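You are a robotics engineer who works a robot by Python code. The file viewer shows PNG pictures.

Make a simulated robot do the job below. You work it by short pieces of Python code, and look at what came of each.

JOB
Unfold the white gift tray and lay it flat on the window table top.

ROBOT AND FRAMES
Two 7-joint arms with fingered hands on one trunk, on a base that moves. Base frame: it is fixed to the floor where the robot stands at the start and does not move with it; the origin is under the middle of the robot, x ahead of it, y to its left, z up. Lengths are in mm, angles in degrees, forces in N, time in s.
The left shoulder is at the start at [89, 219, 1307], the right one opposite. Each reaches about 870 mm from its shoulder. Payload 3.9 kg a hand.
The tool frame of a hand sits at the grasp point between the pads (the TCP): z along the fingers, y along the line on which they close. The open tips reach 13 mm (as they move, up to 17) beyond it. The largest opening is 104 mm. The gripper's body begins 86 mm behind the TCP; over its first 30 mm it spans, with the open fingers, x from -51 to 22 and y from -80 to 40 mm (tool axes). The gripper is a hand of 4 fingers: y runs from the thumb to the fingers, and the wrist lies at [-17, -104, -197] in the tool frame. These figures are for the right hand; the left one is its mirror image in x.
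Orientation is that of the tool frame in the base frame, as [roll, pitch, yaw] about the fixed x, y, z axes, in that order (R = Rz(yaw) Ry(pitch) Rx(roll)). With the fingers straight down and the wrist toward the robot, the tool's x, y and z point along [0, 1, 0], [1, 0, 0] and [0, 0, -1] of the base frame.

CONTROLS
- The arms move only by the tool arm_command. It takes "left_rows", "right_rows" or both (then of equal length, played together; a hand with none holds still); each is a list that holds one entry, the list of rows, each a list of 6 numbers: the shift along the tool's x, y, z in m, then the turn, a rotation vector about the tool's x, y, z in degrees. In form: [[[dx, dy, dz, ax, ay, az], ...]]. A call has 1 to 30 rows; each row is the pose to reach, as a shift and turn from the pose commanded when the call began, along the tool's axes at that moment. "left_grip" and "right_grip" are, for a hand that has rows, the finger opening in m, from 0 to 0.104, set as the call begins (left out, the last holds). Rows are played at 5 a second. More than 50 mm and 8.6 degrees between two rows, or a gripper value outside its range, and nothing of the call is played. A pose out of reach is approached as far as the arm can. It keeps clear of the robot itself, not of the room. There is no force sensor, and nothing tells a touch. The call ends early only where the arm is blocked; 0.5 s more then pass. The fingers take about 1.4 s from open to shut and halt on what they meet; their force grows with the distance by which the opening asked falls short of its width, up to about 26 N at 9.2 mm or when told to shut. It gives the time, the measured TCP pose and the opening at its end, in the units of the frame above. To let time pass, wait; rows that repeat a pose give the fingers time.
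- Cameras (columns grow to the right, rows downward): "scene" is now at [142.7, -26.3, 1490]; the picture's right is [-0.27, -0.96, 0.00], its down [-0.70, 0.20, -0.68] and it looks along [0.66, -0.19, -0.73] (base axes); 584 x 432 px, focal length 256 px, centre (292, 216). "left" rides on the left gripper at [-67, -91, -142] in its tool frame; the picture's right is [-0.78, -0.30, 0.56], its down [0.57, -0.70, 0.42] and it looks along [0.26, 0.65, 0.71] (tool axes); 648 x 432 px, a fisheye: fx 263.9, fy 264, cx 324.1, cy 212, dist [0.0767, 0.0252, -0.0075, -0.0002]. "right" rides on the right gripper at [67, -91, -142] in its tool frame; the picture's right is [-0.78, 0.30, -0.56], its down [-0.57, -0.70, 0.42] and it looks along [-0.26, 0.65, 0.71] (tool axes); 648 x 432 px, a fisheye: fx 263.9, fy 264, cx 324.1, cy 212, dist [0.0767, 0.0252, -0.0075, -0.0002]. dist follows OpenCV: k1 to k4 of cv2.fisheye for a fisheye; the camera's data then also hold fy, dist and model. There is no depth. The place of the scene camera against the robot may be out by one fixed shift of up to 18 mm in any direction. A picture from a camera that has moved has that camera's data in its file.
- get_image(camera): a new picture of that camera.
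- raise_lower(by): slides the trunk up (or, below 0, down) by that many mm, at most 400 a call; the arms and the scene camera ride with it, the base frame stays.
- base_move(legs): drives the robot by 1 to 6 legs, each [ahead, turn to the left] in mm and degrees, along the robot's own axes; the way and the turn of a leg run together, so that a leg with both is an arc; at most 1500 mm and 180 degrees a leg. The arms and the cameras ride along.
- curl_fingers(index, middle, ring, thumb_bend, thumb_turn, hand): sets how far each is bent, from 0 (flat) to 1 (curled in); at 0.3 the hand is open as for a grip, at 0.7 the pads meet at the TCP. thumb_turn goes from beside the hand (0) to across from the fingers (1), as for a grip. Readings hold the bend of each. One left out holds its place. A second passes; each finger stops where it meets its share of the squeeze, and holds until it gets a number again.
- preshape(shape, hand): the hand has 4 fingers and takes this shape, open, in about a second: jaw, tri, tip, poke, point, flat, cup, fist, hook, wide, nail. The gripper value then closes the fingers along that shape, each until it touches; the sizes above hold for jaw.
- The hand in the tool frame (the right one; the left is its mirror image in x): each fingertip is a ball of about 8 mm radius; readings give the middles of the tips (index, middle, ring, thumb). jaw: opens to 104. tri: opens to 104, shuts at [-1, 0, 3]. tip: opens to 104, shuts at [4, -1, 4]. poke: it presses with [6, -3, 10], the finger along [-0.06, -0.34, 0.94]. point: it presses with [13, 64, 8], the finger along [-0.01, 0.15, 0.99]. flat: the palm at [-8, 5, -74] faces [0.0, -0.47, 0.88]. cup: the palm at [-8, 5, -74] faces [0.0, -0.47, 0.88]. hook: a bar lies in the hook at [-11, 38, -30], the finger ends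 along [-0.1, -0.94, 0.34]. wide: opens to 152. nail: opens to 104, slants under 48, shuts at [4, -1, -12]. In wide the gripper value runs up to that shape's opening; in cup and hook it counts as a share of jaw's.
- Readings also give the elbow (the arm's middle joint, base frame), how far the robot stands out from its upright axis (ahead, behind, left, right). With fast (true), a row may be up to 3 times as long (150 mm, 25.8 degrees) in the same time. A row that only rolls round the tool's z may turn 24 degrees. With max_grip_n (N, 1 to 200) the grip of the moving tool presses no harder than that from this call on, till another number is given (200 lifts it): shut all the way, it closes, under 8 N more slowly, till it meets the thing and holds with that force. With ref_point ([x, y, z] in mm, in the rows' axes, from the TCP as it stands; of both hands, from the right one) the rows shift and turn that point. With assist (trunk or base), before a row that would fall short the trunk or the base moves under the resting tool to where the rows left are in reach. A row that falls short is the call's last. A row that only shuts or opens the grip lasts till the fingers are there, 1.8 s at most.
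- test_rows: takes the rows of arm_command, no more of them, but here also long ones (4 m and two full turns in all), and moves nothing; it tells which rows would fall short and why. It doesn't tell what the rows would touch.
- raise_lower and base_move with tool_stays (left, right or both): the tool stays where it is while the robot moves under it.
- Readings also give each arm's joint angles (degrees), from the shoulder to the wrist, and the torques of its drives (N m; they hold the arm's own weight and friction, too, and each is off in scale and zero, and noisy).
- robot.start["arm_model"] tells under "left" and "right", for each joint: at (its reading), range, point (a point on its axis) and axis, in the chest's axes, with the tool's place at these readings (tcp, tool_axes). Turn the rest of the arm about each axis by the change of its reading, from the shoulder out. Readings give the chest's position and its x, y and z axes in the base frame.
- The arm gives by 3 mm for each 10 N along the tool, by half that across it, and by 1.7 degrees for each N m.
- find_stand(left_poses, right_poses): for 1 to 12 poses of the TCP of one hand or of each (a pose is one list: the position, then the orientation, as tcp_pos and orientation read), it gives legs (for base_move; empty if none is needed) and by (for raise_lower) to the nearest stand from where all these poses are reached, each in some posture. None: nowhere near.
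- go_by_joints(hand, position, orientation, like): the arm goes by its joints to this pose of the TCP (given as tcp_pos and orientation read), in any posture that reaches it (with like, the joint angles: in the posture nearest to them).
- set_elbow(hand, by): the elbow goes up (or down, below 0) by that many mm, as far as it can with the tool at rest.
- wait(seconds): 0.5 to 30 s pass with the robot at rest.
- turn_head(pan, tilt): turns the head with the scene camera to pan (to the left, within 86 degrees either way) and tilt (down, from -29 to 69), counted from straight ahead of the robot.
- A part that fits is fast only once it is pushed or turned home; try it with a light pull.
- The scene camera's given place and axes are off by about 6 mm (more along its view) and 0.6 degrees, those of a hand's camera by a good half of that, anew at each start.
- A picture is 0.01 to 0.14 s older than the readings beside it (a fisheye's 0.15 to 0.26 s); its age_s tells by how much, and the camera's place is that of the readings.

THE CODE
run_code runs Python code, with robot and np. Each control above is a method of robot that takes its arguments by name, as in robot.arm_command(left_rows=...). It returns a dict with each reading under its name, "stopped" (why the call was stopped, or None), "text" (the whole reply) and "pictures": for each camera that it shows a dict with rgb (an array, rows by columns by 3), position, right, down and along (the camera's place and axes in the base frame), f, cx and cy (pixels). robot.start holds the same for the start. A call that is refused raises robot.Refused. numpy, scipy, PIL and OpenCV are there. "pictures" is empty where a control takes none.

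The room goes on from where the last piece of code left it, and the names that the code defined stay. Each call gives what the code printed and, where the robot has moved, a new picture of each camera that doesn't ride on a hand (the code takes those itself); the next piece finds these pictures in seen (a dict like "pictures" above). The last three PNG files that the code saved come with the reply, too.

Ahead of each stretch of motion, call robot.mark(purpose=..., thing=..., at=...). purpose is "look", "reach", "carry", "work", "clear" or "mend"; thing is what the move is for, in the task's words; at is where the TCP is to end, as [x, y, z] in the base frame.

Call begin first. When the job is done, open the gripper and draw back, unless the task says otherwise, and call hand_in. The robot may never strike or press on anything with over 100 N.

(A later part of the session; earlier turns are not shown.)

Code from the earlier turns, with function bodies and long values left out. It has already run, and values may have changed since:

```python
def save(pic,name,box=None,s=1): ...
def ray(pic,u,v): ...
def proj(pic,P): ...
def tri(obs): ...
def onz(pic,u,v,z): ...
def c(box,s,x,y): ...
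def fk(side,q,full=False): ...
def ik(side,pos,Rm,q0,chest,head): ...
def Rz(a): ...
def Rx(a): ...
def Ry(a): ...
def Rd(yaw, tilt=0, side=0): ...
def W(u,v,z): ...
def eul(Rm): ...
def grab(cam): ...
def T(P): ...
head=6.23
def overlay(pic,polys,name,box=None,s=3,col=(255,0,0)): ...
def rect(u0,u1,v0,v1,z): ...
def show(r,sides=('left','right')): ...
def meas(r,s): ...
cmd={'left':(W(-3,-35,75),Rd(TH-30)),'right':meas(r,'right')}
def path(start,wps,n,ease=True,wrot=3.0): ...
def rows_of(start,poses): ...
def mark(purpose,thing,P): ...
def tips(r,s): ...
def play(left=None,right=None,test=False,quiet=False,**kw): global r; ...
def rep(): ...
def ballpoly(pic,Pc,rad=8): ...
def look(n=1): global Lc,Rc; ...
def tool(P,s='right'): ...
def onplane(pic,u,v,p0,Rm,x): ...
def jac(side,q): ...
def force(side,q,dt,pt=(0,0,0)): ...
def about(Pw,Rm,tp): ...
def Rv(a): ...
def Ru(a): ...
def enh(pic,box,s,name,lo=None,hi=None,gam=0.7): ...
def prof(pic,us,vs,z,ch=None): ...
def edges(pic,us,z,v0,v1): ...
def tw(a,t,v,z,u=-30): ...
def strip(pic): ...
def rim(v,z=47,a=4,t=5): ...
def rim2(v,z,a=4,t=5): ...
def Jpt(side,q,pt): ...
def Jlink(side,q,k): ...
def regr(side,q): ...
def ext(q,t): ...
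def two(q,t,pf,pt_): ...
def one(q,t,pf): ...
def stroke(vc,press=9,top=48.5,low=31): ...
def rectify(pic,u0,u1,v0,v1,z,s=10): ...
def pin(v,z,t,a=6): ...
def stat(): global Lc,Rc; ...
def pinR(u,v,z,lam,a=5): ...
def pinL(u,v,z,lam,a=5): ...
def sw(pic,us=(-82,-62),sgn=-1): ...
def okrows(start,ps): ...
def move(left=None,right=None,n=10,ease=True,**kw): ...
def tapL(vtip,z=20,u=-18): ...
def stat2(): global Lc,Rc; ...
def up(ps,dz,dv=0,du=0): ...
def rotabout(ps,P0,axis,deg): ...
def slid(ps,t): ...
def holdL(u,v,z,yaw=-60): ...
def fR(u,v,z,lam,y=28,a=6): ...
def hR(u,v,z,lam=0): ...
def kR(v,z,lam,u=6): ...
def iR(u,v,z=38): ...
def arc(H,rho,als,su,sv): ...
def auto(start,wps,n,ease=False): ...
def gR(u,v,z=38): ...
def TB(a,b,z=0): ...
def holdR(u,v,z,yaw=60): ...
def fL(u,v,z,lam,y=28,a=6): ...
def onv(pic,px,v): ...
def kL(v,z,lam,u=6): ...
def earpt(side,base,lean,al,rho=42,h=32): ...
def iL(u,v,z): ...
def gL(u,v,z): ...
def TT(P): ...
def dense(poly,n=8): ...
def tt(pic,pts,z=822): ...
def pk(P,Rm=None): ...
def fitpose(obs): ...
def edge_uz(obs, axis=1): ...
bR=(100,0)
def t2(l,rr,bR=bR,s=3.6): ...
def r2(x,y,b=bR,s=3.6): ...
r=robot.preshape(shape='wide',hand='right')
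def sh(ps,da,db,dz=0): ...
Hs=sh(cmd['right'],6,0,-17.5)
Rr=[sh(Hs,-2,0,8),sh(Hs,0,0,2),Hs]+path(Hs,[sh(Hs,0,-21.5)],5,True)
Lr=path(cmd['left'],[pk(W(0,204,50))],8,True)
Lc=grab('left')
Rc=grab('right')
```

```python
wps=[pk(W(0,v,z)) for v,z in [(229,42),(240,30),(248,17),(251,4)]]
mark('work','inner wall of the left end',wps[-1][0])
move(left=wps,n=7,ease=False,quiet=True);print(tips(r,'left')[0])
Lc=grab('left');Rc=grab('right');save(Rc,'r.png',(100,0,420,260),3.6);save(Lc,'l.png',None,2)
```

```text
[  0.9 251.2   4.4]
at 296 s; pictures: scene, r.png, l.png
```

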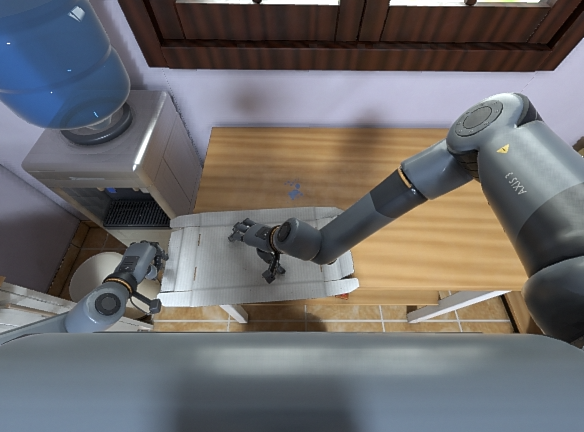

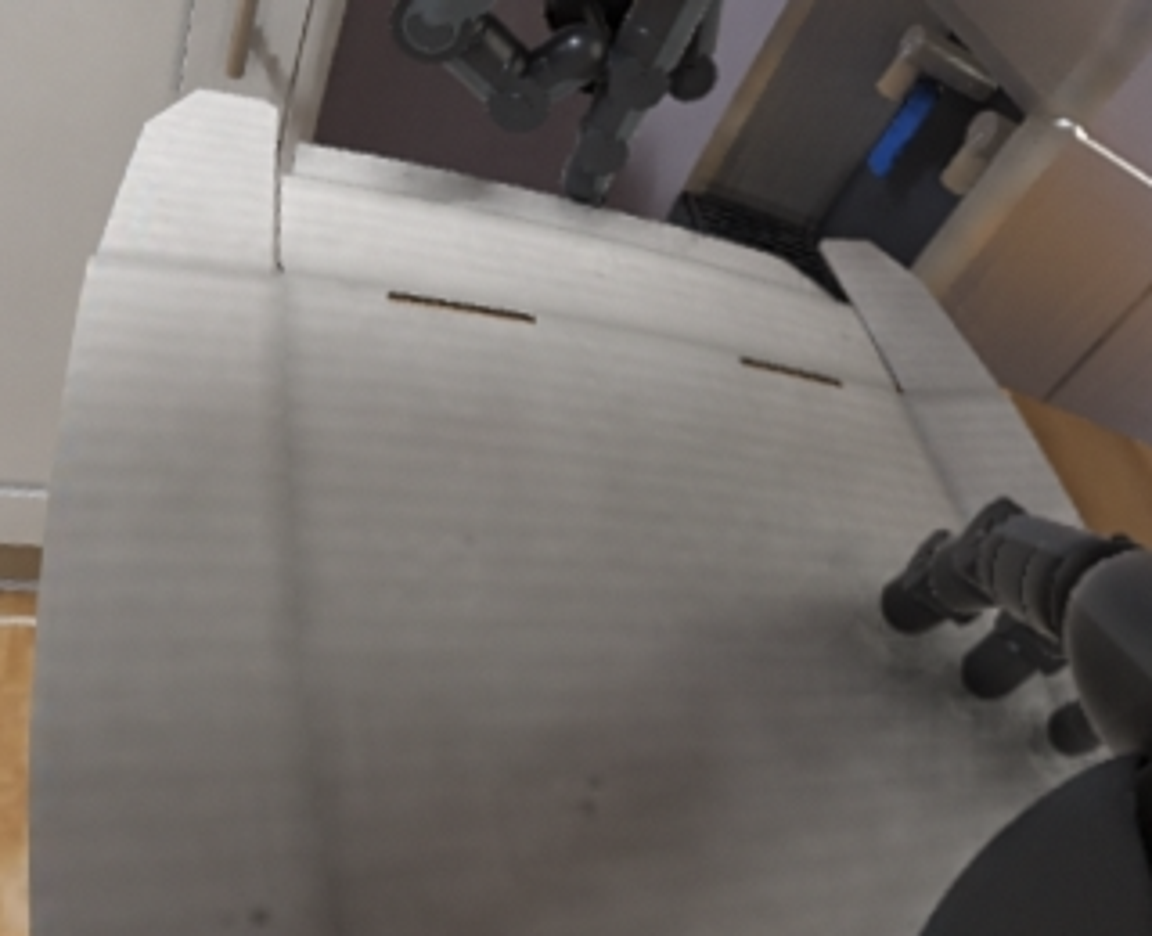

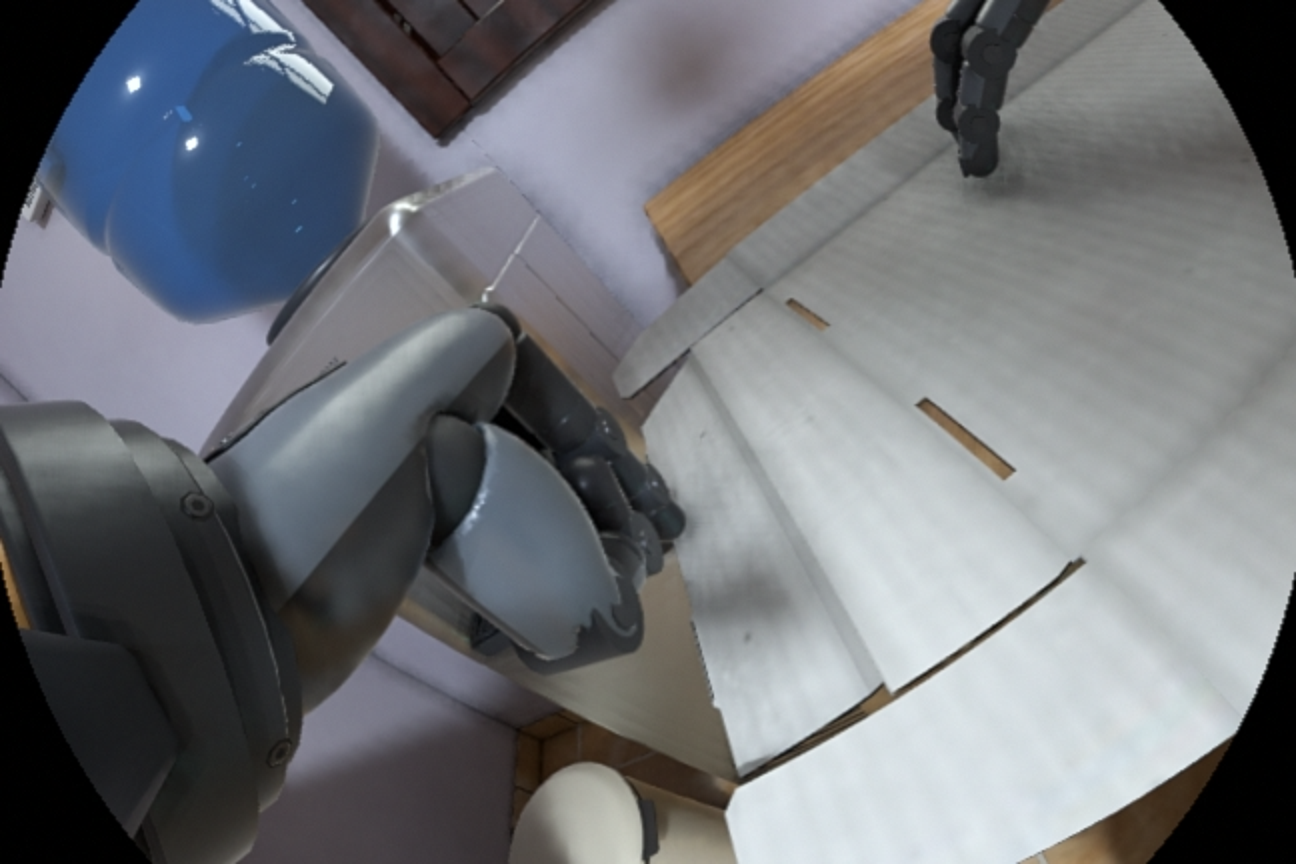

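```python
a_,_=t2((738,777),(298,144));b_,_=t2((892,696),(281,176));print(a_,b_,np.degrees(np.arctan2(a_[2]-b_[2],a_[1]-b_[1])))
Lr=path(cmd['left'],[pk(W(0,247,24)),pk(W(0,234,38))],7,True)
Rr=[cmd['right']]*3+path(cmd['right'],[sh(cmd['right'],0,-12.5)],4,True)
mark('carry','white gift tray',Rr[-1][0])
play(left=Lr,right=Rr,quiet=True)
Lc=grab('left');Rc=grab('right');save(Rc,'r.png',(100,0,420,260),3.6);save(Lc,'l.png',None,2)
```

```text
[-83.4 258.   -7.5] [-89.9 215.1   5.5] -16.794366685963713
at 298 s; pictures: scene, r.png, l.png
```

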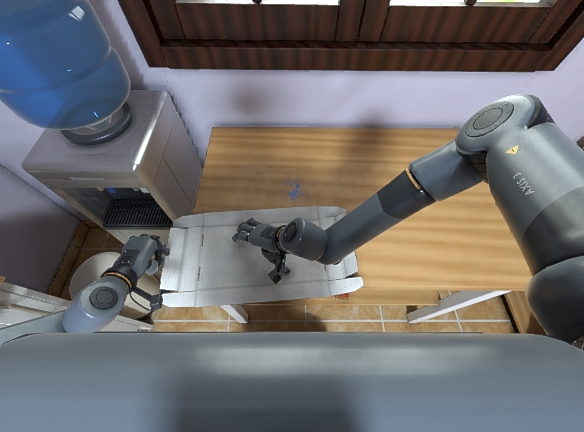

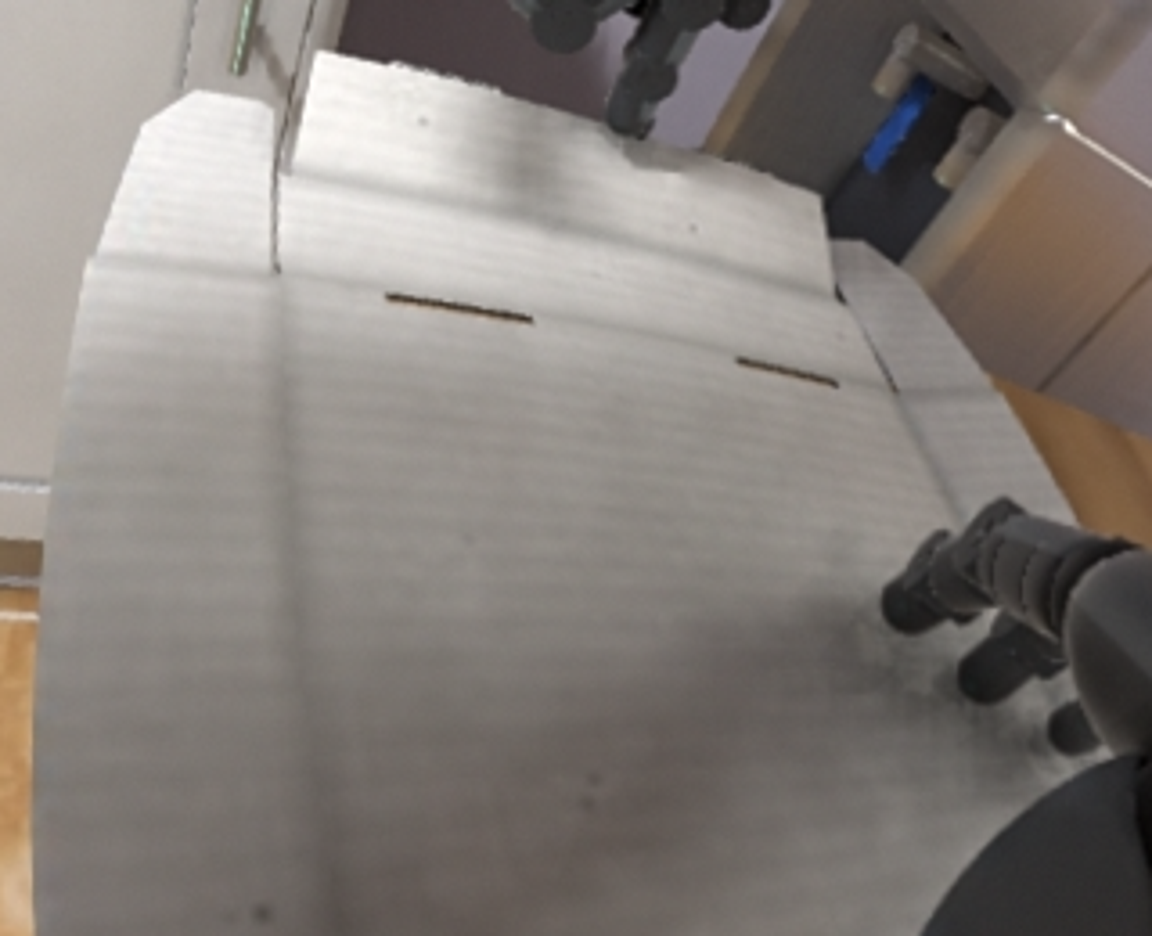

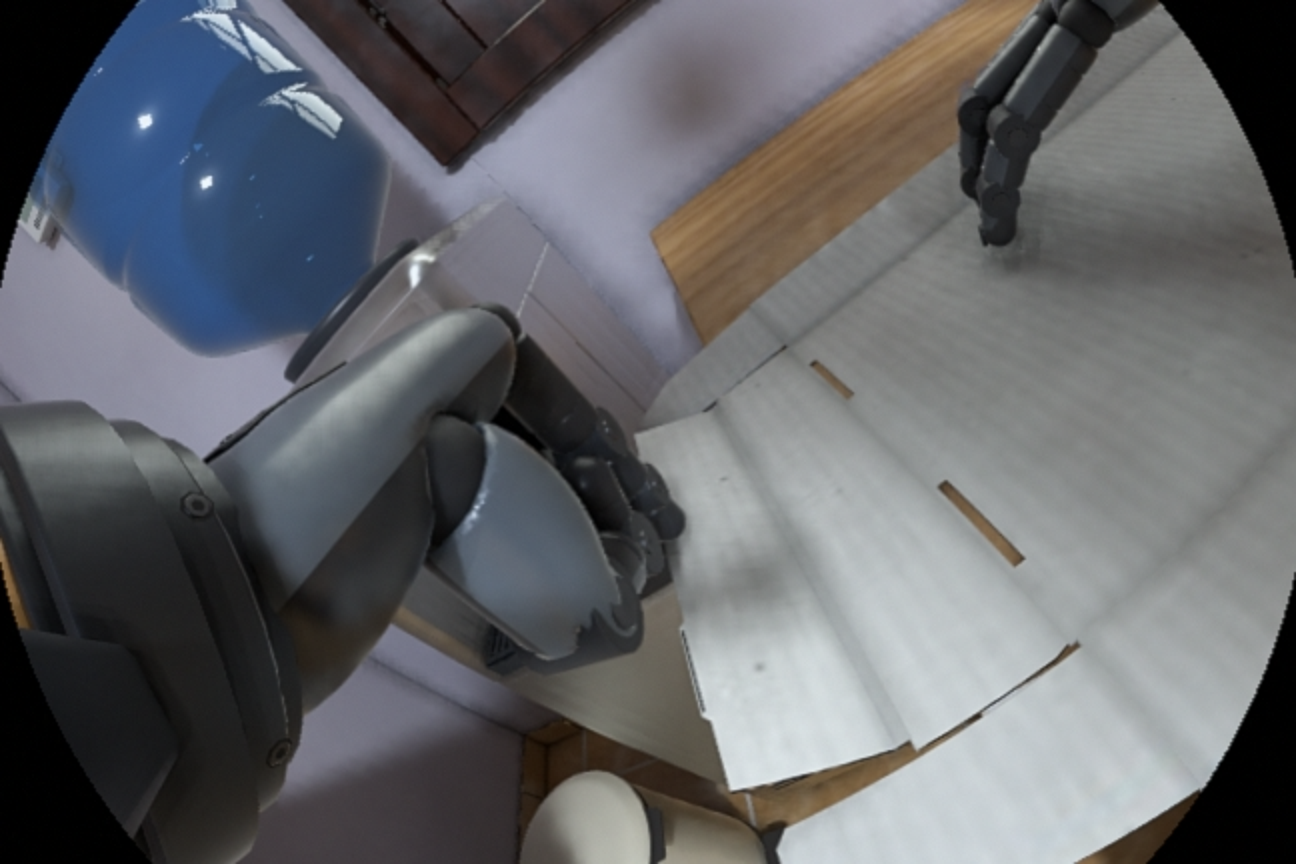

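```python
print('R only');fitpose([(Rc,*r2(386,296),-67,166),(Rc,*r2(533,320),-30.7,166),(Rc,*r2(737,359),30.7,166),(Rc,*r2(838,385),67,166)])
print('L only');C,TH=fitpose([(Lc,1020,563,-67,166),(Lc,942,482,-30.7,166),(Lc,851,397,30.7,166),(Lc,813,362,67,166),(Lc,1180,36,92,-170)])
a_,_=t2((729,790),(316,51));b_,_=t2((917,750),(279,176));print(a_,b_,np.degrees(np.arctan2(a_[2]-b_[2],a_[1]-b_[1]-5.5)))
print(TT(W(-77,220.5,0)),[TT(onz(Lc,*c((0,0),2,x,y),820)) for x,y in [(703,344),(652,236)]])
```

```text
R only
centre [  90.9 -216.1] yaw 4.33 res 0.7
L only
centre [  89.4 -209.1] yaw 4.82 res 17.4
[-83.1 251.7  24.3] [-89.8 209.8   6.7] 25.70721438020714
[-5.9  4.2  0. ] [array([236.5,   0.7,   8. ]), array([582.6,  -0.6,   8. ])]
at 298 s; pictures: none, as the robot has not moved
```

```python
C,TH=fitpose([(Lc,1020,563,-67,166),(Lc,942,482,-30.7,166),(Lc,851,397,30.7,166),(Lc,813,362,67,166)])
a_,_=t2((729,790),(316,51));b_,_=t2((917,750),(279,176));print(a_,b_,np.degrees(np.arctan2(a_[2]-b_[2],a_[1]-b_[1]-5.5)))
print(TT(W(-77,220.5,0)),TT(W(0,220.5,0)))
```

```text
centre [  89.5 -213.5] yaw 4.33 res 0.8
[-85.  255.5  24.3] [-91.4 213.5   6.7] 25.673007447699757
[-3.9  0.5  0. ] [72.9  6.4  0. ]
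at 298 s; pictures: none, as the robot has not moved
```

```python
C=C+Rz(6.3)@np.array([0,-3.3,0])
Lr=path(cmd['left'],[pk(W(0,v,z)) for v,z in [(244,32),(250,18),(251,6),(250.5,-2)]],8,False)
Rr=[sh(cmd['right'],0,-2.5)]+[sh(cmd['right'],0,-4)]*7
mark('work','inner wall of the left end',Lr[-1][0])
play(left=Lr,right=Rr,quiet=True);print(tips(r,'left')[0])
Lc=grab('left');Rc=grab('right');save(Rc,'r.png',(100,0,420,260),3.6);save(Lc,'l.png',None,2)
```

```text
[  1.6 250.7  -1.2]
at 300 s; pictures: scene, r.png, l.png
```

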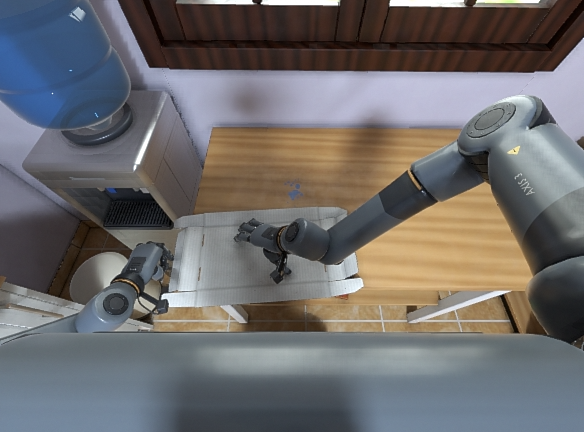

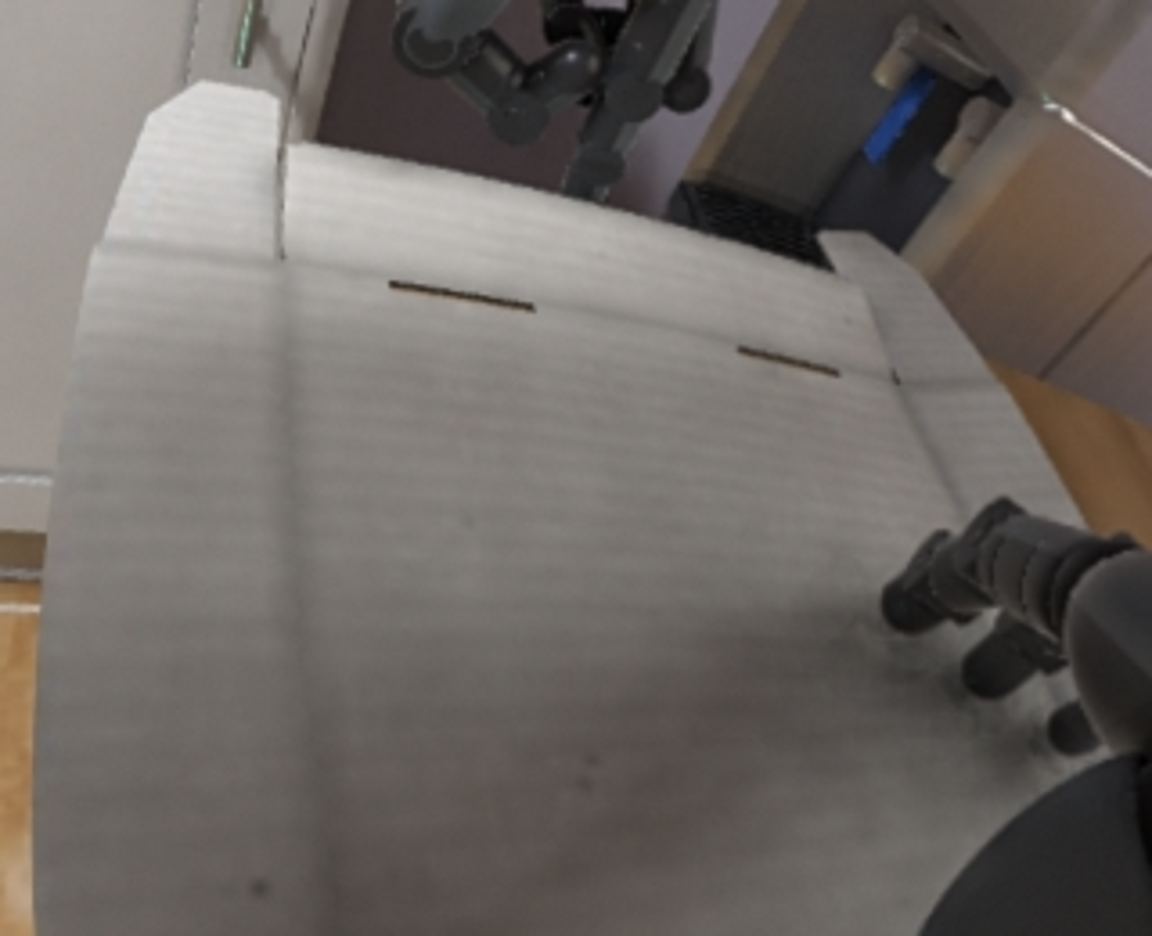

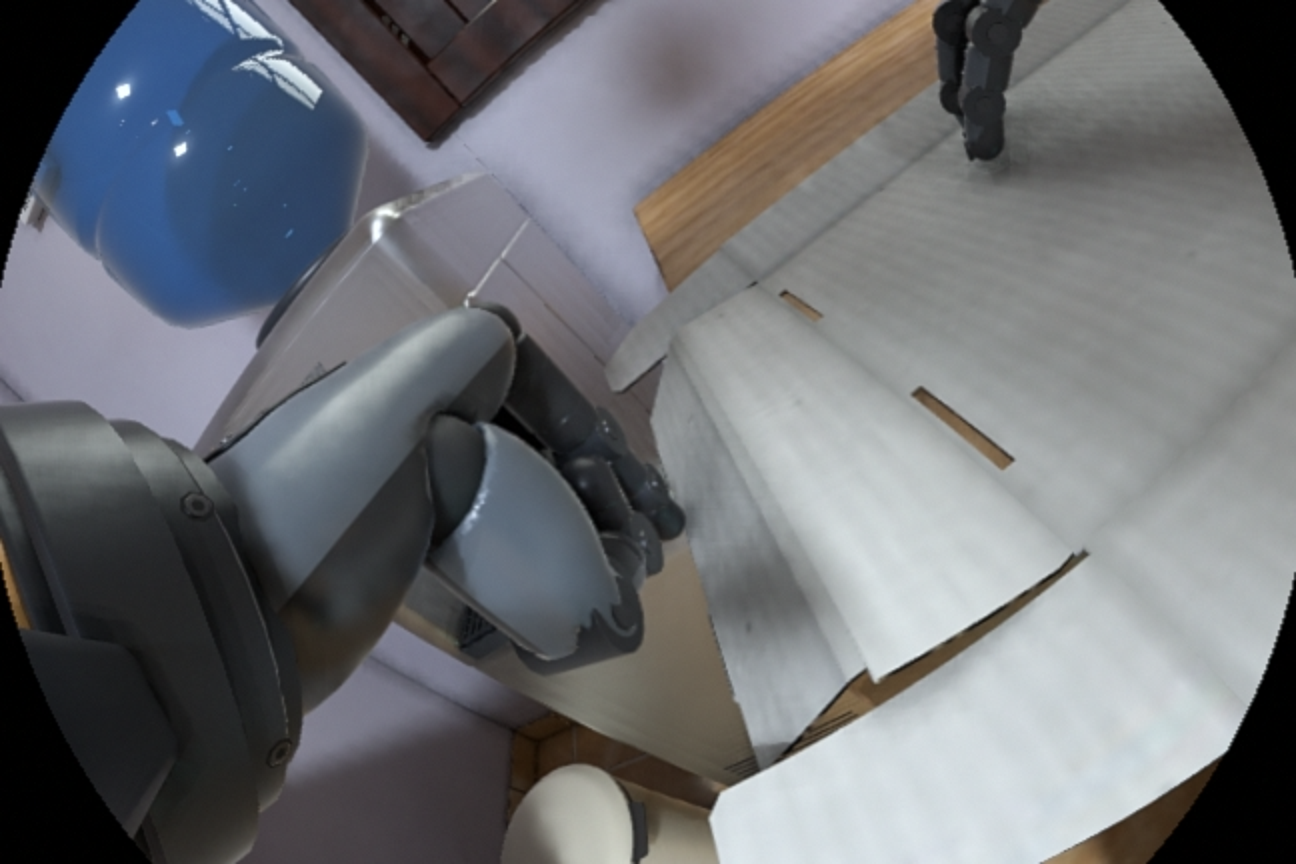

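```python
b_,_=t2((876,683),(288,145));print('c1 loaded',b_)
mark('clear','inner wall of the left end',pk(W(-10,215,70))[0])
move(left=[pk(W(0,249,22)),pk(W(-10,215,70))],n=5,quiet=True)
Lc=grab('left');Rc=grab('right');save(Rc,'r.png',(100,0,420,260),3.6);save(Lc,'l.png',None,2)
```

```text
c1 loaded [-92.2 214.9  13. ]
at 301 s; pictures: scene, r.png, l.png
```

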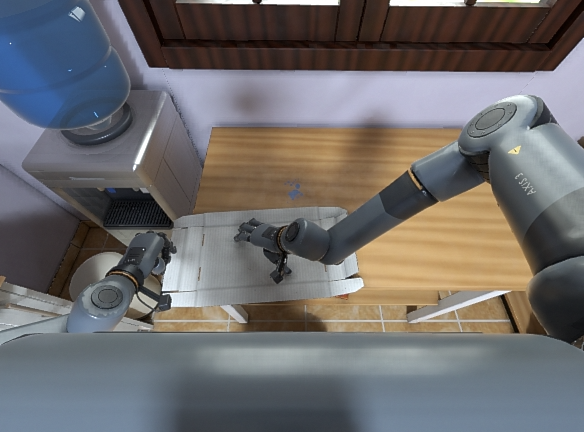

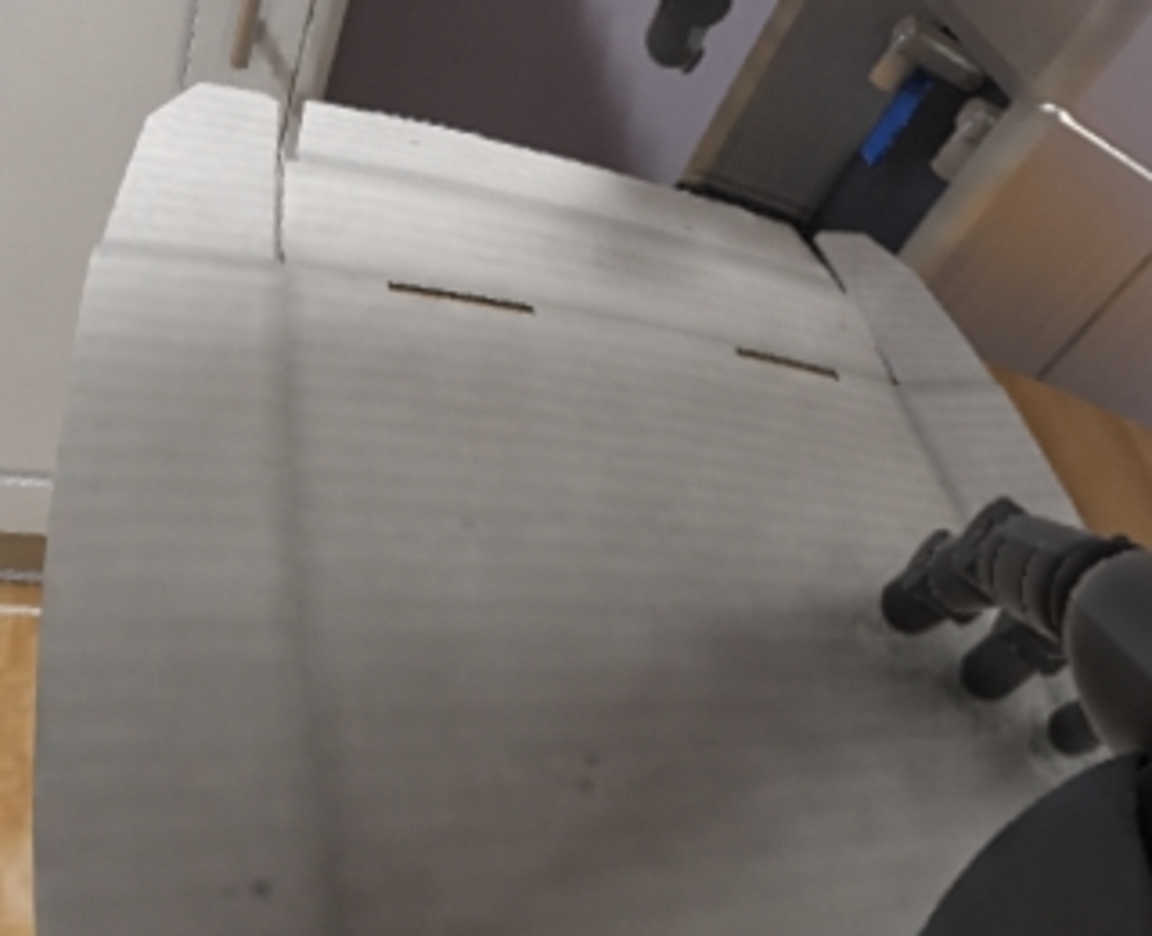

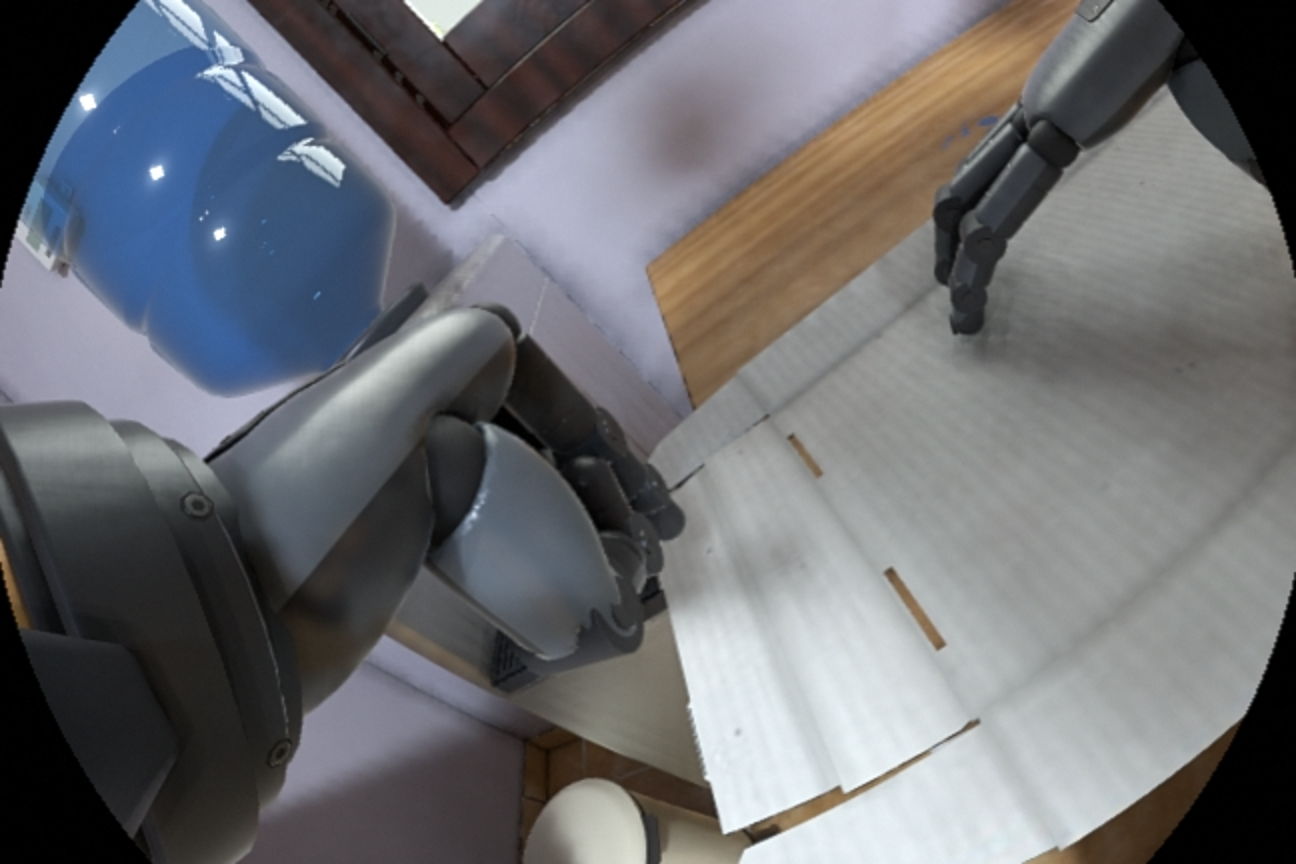

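```python
for nm,l,rr in [('floor corner',(979,721),(281,260)),('c1',(843,794),(286,160)),('flap',(723,835),(305,101)),('wall corner',(1058,851),(95,248))]: print(nm,*t2(l,rr))
print('R only');fitpose([(Rc,*r2(388,286),-67,166),(Rc,*r2(533,310),-30.7,166),(Rc,*r2(736,350),30.7,166),(Rc,*r2(838,375),67,166)])
C,TH=fitpose([(Lc,942,647,-67,166),(Lc,888,569,-30.7,166),(Lc,820,476,30.7,166),(Lc,790,434,67,166)])
S=grab('scene');save(S,'s.png',(140,195,380,320),5)
```

```text
floor corner [-92.4 169.6   9.5] 1.9
c1 [-91.3 214.2  10.2] 1.6
flap [-85.2 258.9   5.9] 1.4
wall corner [-132.8  170.2    7.4] 1.2
R only
centre [  91.2 -216.5] yaw 4.29 res 0.5
centre [  87.3 -216.8] yaw 4.09 res 0.8
at 301 s; pictures: s.png
```

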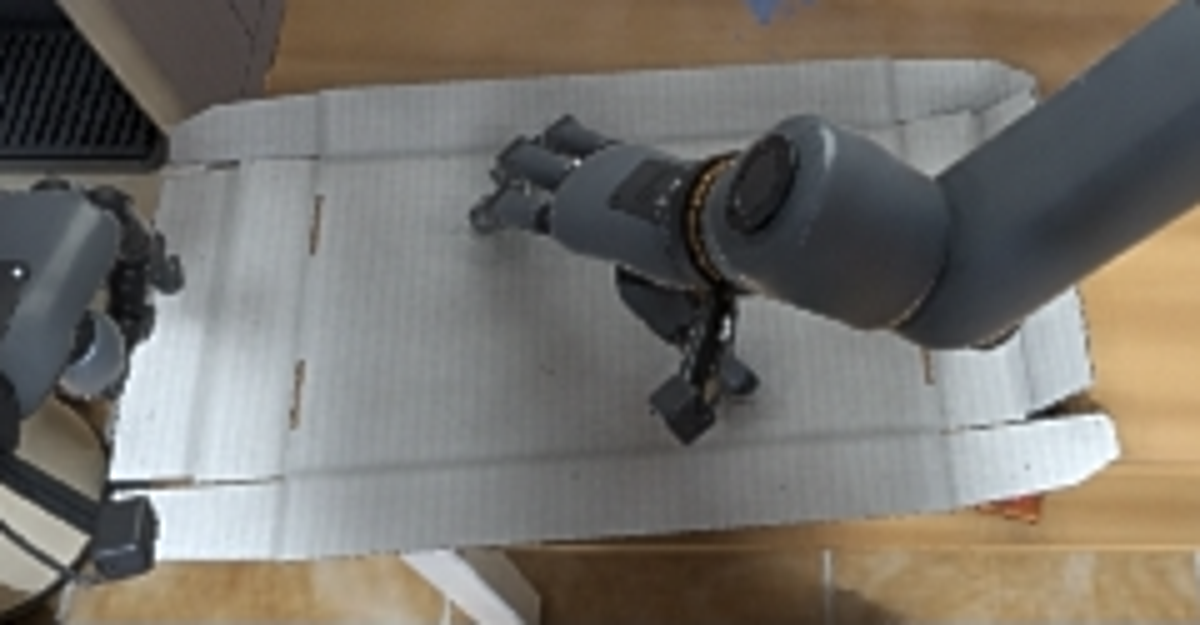

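```python
C=TB(88.8,-216.6);TH=6.3+4.2
chest=np.array(r['chest position'])
def blank(a,b,yaw): return (TB(a,b),6.3+yaw)
def flappose(B,side,thumb_in=True,sl=58,back=0,pt=(-231.8,48)):
    Cc,th=B;Rm=Rz(th)@Rx(90-sl)@Rd(-90 if thumb_in else 90)
    P=Cc+Rz(th)@np.array([0,pt[0],pt[1]])
    return about(P,Rm,((-8 if side=='right' else 8),0,3+back))
key=[(88.8,-216.6,4.2),(200,-300,-15),(280,-340,-55),(290,-340,-90),(280,-330,-125),(200,-260,-165),(87,-169,-180)]
from scipy.interpolate import PchipInterpolator as PI
fB=PI(np.linspace(0,1,len(key)),np.array(key))
rng=np.random.default_rng(0)
for side in ('left','right'):
  for ti in (True,False):
    ps=[flappose(blank(*fB(t)),side,ti) for t in np.linspace(0,1,19)]
    best=[]
    for k in range(10):
        q0=np.array(r[side+'_joint angles']) if k==0 else np.array([60,45,-100,80,0,0,0.])+rng.normal(size=7)*[15,10,20,10,90,50,100]
        q,e=ik(side,*ps[0],q0,chest,head)
        if e>1: continue
        qs=[q];nok=1
        for p in ps[1:]:
            q2,e=ik(side,*p,qs[-1],chest,head)
            if e>1 or np.abs(q2-qs[-1]).max()>45: break
            qs.append(q2);nok+=1
        best.append((nok,k,qs[0].round(),qs[-1].round()))
    best.sort(key=lambda x:-x[0]);print(side,'thumb in' if ti else 'fingers in')
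    for b in best[:3]: print('   ',b)
```

```text
left thumb in
    (15, 0, array([ 42.,  -6., -66.,  76.,  36., -89.,  -8.]), array([  73.,   72., -112.,  125.,   65.,  -56., -169.]))
    (15, 2, array([ 50.,  -1., -73.,  78.,  47., -84.,  -2.]), array([  73.,   72., -112.,  125.,   65.,  -56., -169.]))
    (15, 3, array([  85.,    3., -103.,   82.,   84.,  -55.,   13.]), array([ 101.,   58., -144.,  125.,   71.,  -35., -159.]))
left fingers in
right thumb in
    (15, 1, array([  83.,   61., -116.,  107., -100.,   51.,  -29.]), array([ 76., -13., -89.,  34., -92.,  66., 126.]))
    (15, 4, array([ 104.,   45., -144.,  106.,  -82.,   30.,  -29.]), array([  91.,  -16., -121.,   37.,  -49.,   54.,  123.]))
    (15, 5, array([ 104.,   45., -144.,  106.,  -82.,   30.,  -29.]), array([  91.,  -16., -121.,   37.,  -49.,   54.,  123.]))
right fingers in
    (13, 0, array([  47.,   71., -103.,   92.,    3.,   52.,   33.]), array([ 13., -10., -69.,  83., 118., 109., -89.]))
    (13, 4, array([  55.,   70., -113.,   93.,   11.,   52.,   28.]), array([ 17., -10., -70.,  82., 122., 112., -88.]))
    (13, 5, array([ -1.,  36., -16.,  78., -73.,  82.,  72.]), array([ -5., -20., -62.,  60., -81., -94., 107.]))
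at 301 s; pictures: none, as the robot has not moved
```

```python
def carry(ps,B0,B1):
    Rm=Rz(B1[1]-B0[1]);return (B1[0]+Rm@(ps[0]-B0[0]),Rm@ps[1])
def bpath(key,n):
    K=np.array(key,float);s=np.r_[0,np.cumsum(np.linalg.norm(np.diff(K*[1,1,3],axis=0),axis=1))]
    t=np.arange(1,n+1)/n;t=0.35*t+0.65*t*t*(3-2*t);return [blank(*x) for x in PI(s/s[-1],K)(t)]
k1=[(88.8,-216.6,4.2),(150,-275,1),(250,-395,-35),(290,-470,-80)]
B0=blank(*k1[0]);st1=[carry(cmd['right'],B0,B) for B in bpath(k1,22)]
Lr=path(cmd['left'],[pk(TB(-10,-50,120))],22,True)
print(okrows(cmd['right'],st1));play(left=Lr,right=st1,test=True)
def holdW(B,yaw,z=-1): return (B[0]+np.array([0,0,z]),Rd(yaw,1)@Ry(4))
k2=[(290,-470,-80),(285,-400,-125),(215,-300,-168),(150,-235,-180),(87,-169,-180)]
for y0 in (160,150):
    H2=holdW(blank(*k2[0]),y0)
    seq=st1[1::3]+[st1[-1]]+path(up(st1[-1],10),[up(H2,10)],8,False)+[carry(H2,blank(*k2[0]),B) for B in bpath(k2,12)]
    q=np.array(r['right_joint angles']);out=[]
    for p in seq: q,e=ik('right',*p,q,chest,head);out.append(np.r_[q.round(),round(e,1)])
    if y0==160: print(np.array(out)[::2])
    play(left=[Lr[-1]]*len(seq),right=seq,test=True)
```

```text
True
every row is in reach
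left fingertips at the last pose, as now bent (base frame): [[519.0, 41.0, 932.0], [497.0, 57.0, 976.0], [489.0, 75.0, 983.0], [501.0, 39.0, 971.0]]
right fingertips at the last pose, as now bent (base frame): [[935.0, -361.0, 829.0], [925.0, -385.0, 825.0], [913.0, -408.0, 827.0], [777.0, -304.0, 825.0]]
[[  76.    34.  -127.   103.   -12.   -27.   113.     0. ]
 [  73.    45.  -123.    97.   -15.   -19.   115.     0. ]
 [  72.    49.  -122.    97.     1.   -35.   125.     0. ]
 [  70.    47.  -118.    95.    22.   -54.   135.     0. ]
 [  69.    41.  -110.    92.    39.   -72.   146.     0. ]
 [  66.    27.   -98.    71.    63.   -91.   165.     0. ]
 [  65.    -2.   -80.    11.    71.   -98.   169.     4. ]
 [  75.   -18.   109.    38.   -90.   -96.   169.    75.6]
 [  87.   -15.   137.    58.   -90.   -85.   169.   135.2]
 [  91.   -15.   144.    72.   -73.   -81.   169.   176.8]
 [  86.   -20.   144.    81.   -44.   -82.   169.   226. ]
 [  55.    -1.    77.     5.   161.    60.    89.    95.7]
 [  53.   -11.    67.     5.   161.    46.   110.   146.2]
 [  52.   -19.    54.     5.   161.    40.   124.   159.8]]
right hand would fall short: row 13, 14, 15, 16, 17, 18, 19 (row 13: the arm is stretched; short by 2.0 mm and 99.0 degrees; another posture of the arm reaches the last pose; with assist the robot looks for a place from which the rows are in reach)
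left fingertips at the last pose, as now bent (base frame): [[519.0, 41.0, 932.0], [497.0, 57.0, 976.0], [489.0, 75.0, 983.0], [501.0, 39.0, 971.0]]
right fingertips at the last pose, as now bent (base frame): [[655.0, 12.0, 829.0], [678.0, 0.0, 825.0], [700.0, -14.0, 827.0], [585.0, -140.0, 825.0]]
right hand would fall short: row 15, 16, 17, 18, 19 (row 15: joint 3 at its end (1 is at the shoulder); short by 2.0 mm and 7.0 degrees; another posture of the arm reaches the last pose; with assist the robot looks for a place from which the rows are in reach)
left fingertips at the last pose, as now bent (base frame): [[519.0, 41.0, 932.0], [497.0, 57.0, 976.0], [489.0, 75.0, 983.0], [501.0, 39.0, 971.0]]
right fingertips at the last pose, as now bent (base frame): [[669.0, 6.0, 829.0], [689.0, -10.0, 825.0], [708.0, -28.0, 827.0], [573.0, -132.0, 825.0]]
at 301 s; pictures: scene
```

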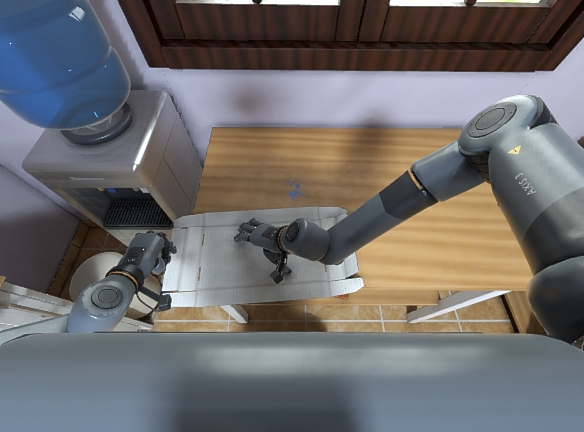

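```python
k1=[(88.8,-216.6,4.2),(150,-275,1),(250,-395,-38),(290,-490,-100)]
B0=blank(*k1[0]);st1=[carry(cmd['right'],B0,B) for B in bpath(k1,24)]
Lr=path(cmd['left'],[pk(TB(-10,-50,120))],24,True)
print(okrows(cmd['right'],st1))
k2=[(290,-490,-100),(280,-400,-132),(215,-300,-168),(150,-235,-180),(87,-169,-180)]
for y0 in (125,):
    H2=holdW(blank(*k2[0]),y0)
    seq=st1[1::3]+[st1[-1]]+path(up(st1[-1],10),[up(holdW(blank(*k2[0]),40),10),up(H2,10)],8,False)+[carry(H2,blank(*k2[0]),B) for B in bpath(k2,12)]
    q=np.array(r['right_joint angles']);out=[]
    for p in seq: q,e=ik('right',*p,q,chest,head);out.append(np.r_[q.round(),round(e,1)])
    print(np.array(out)[::2])
    play(left=[Lr[-1]]*len(seq),right=seq,test=True)
```

```text
True
[[  76.    34.  -127.   103.   -12.   -27.   113.     0. ]
 [  73.    45.  -123.    97.   -14.   -19.   115.     0. ]
 [  72.    49.  -122.    98.     3.   -38.   126.     0. ]
 [  69.    45.  -116.    95.    27.   -60.   139.     0. ]
 [  68.    43.  -112.    91.    37.   -69.   145.     0. ]
 [  70.    55.  -120.    95.    11.   -38.   127.     0. ]
 [  63.    59.  -110.    80.    -9.     2.   103.     0. ]
 [  63.    48.  -110.    54.   -12.    44.    75.     0. ]
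 [  64.    22.  -144.    13.    10.    83.    43.     9.8]
 [  68.    25.  -140.    25.    12.    70.    52.     0. ]
 [  75.    34.  -132.    57.    13.    40.    63.     0. ]
 [  72.    42.  -120.    83.    15.     4.    73.     0. ]
 [  62.    40.  -108.    97.     7.   -27.    86.     0. ]
 [  59.    32.  -107.   101.     4.   -42.    92.     0. ]
 [  57.    26.  -107.   101.     4.   -49.    93.     0. ]]
right hand would fall short: row 17, 18 (row 17: joint 3 at its end (1 is at the shoulder); short by 1.0 mm and 7.0 degrees; another posture of the arm reaches the last pose; with assist the robot looks for a place from which the rows are in reach)
left fingertips at the last pose, as now bent (base frame): [[519.0, 41.0, 932.0], [497.0, 57.0, 976.0], [489.0, 75.0, 983.0], [501.0, 39.0, 971.0]]
right fingertips at the last pose, as now bent (base frame): [[675.0, 2.0, 829.0], [694.0, -16.0, 825.0], [712.0, -35.0, 827.0], [567.0, -127.0, 825.0]]
at 301 s; pictures: scene
```

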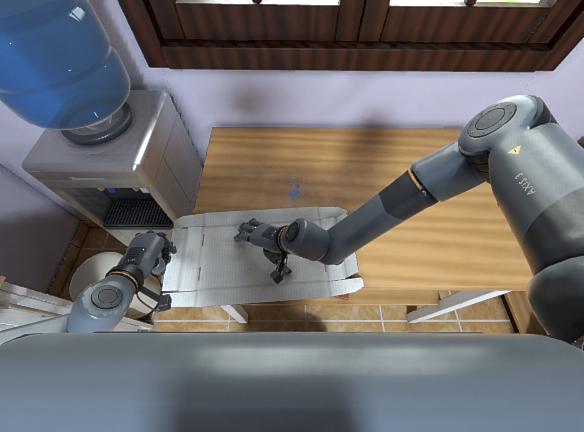

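```python
k1=[(88.8,-216.6,4.2),(150,-275,1),(248,-395,-40),(285,-500,-110)]
B0=blank(*k1[0]);st1=[carry(cmd['right'],B0,B) for B in bpath(k1,26)]
Lr=path(cmd['left'],[pk(TB(-10,-50,120))],8,True);Lr+=[Lr[-1]]*18
print(okrows(cmd['right'],st1))
mark('carry','white gift tray',st1[-1][0])
play(left=Lr,right=st1,quiet=True)
C,TH=blank(*k1[-1]);rep()
outline=lambda z=10:[[W(u,v,z) for u,v in [(-134,-257),(-134,257),(134,257),(134,-257),(-134,-257)]],rect(-91.3,91.3,-170.3,170.3,z)]
S=grab('scene');Lc=grab('left');Rc=grab('right')
overlay(S,outline(),'s.png',(180,110,520,310),3.5)
overlay(Rc,outline(),'r.png',None,2)
```

```text
True
left cmd [-329.3 -431.7  123. ] err [-0.  0. -1.] rot [-0.  -0.2 -0.1] w 0.0 [0.71, 0.93, 0.95, 1.0, 1.0] 
   q [-36.5, 94.5, -44.7, 140.8, -60.5, -56.0, 125.8] tq [0.79, 6.33, 2.18, 5.67, -0.85, -0.48, -0.18] 
   tips [[-322.6, -428.4, 119.4], [-333.7, -453.3, 162.8], [-348.6, -464.6, 170.4], [-317.1, -444.9, 158.5]]
right cmd [-6.8 -5.2 -1. ] err [ 0.5 -0.7  4.4] rot [0.2 0.1 0.1] w 152.0 [0.14, 0.16, 0.12, 0.0, 0.96] 
   q [67.7, 41.5, -109.4, 90.2, 42.3, -74.4, 149.9] tq [8.38, 3.47, 5.07, -0.43, -0.01, -0.25, 0.16] 
   tips [[38.2, 65.4, 21.6], [57.4, 49.5, 17.6], [77.8, 31.1, 18.7], [-60.6, -69.7, 16.9]]
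at 307 s; pictures: scene, s.png, r.png
```

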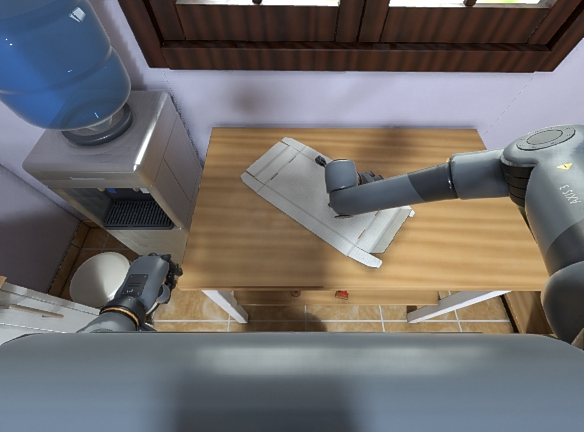

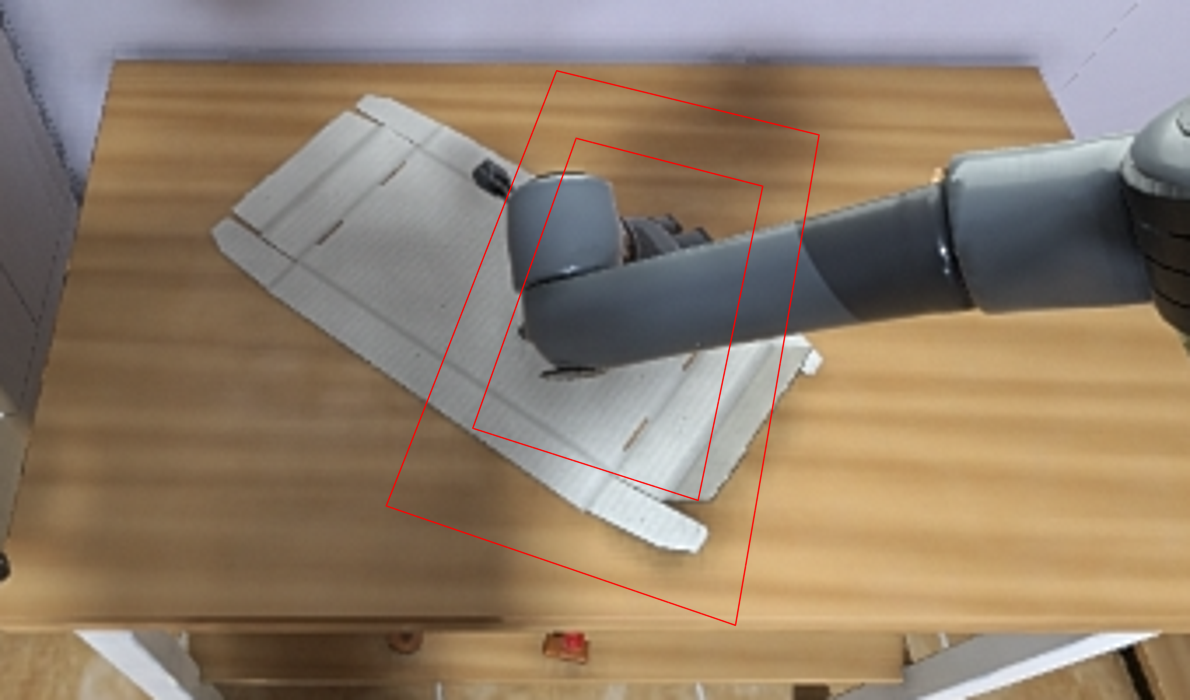

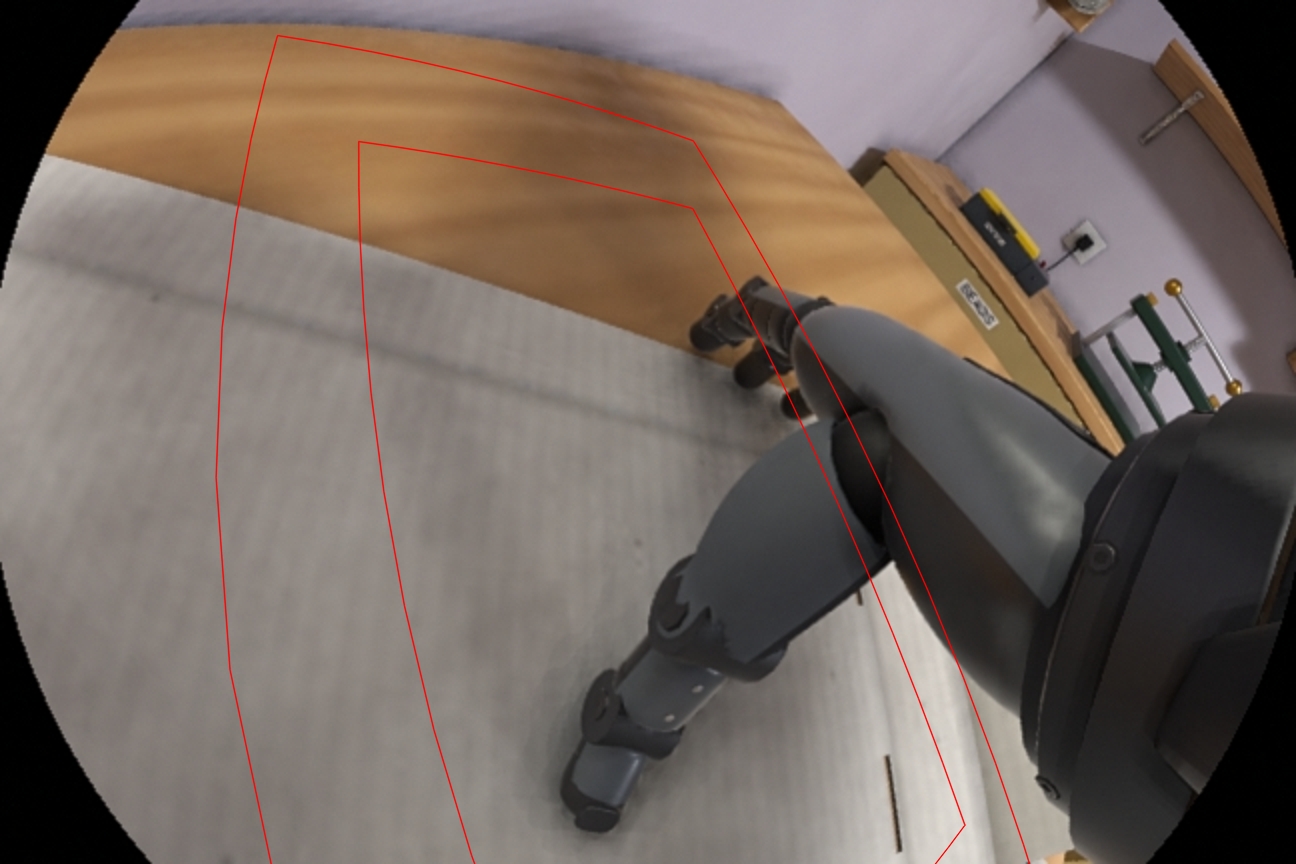

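```python
bS=(180,110)
def s2(x,y): return (2*(bS[0]+x/3.5),2*(bS[1]+y/3.5))
print('scene');Cs,THs=fitpose([(S,*s2(318,245),-67,166),(S,*s2(342,221),-30.7,166),(S,*s2(381,185),30.7,166),(S,*s2(404,163),67,166),(S,*s2(625,450),-67,-166),(S,*s2(648,419),-30.7,-166),(S,*s2(685,370),30.7,-166)])
print('right');C,TH=fitpose([(Rc,900,852,-67,-166),(Rc,887,756,-30.7,-166),(Rc,860,604,30.7,-166)])
print([T(onz(Rc,*c((0,0),2,x,y),821.5)) for x,y in [(30,255),(400,358),(720,440)]])
save(Lc,'l.png',None,2)
```

```text
scene
centre [ 290.3 -390.8] yaw -38.79 res 3.8
right
centre [ 281.4 -403.6] yaw -38.57 res 0.5
[array([ 94.4, 145.5,   9.5]), array([93. , 22.5,  9.5]), array([ 94.9, -99.9,   9.5])]
at 307 s; pictures: l.png
```

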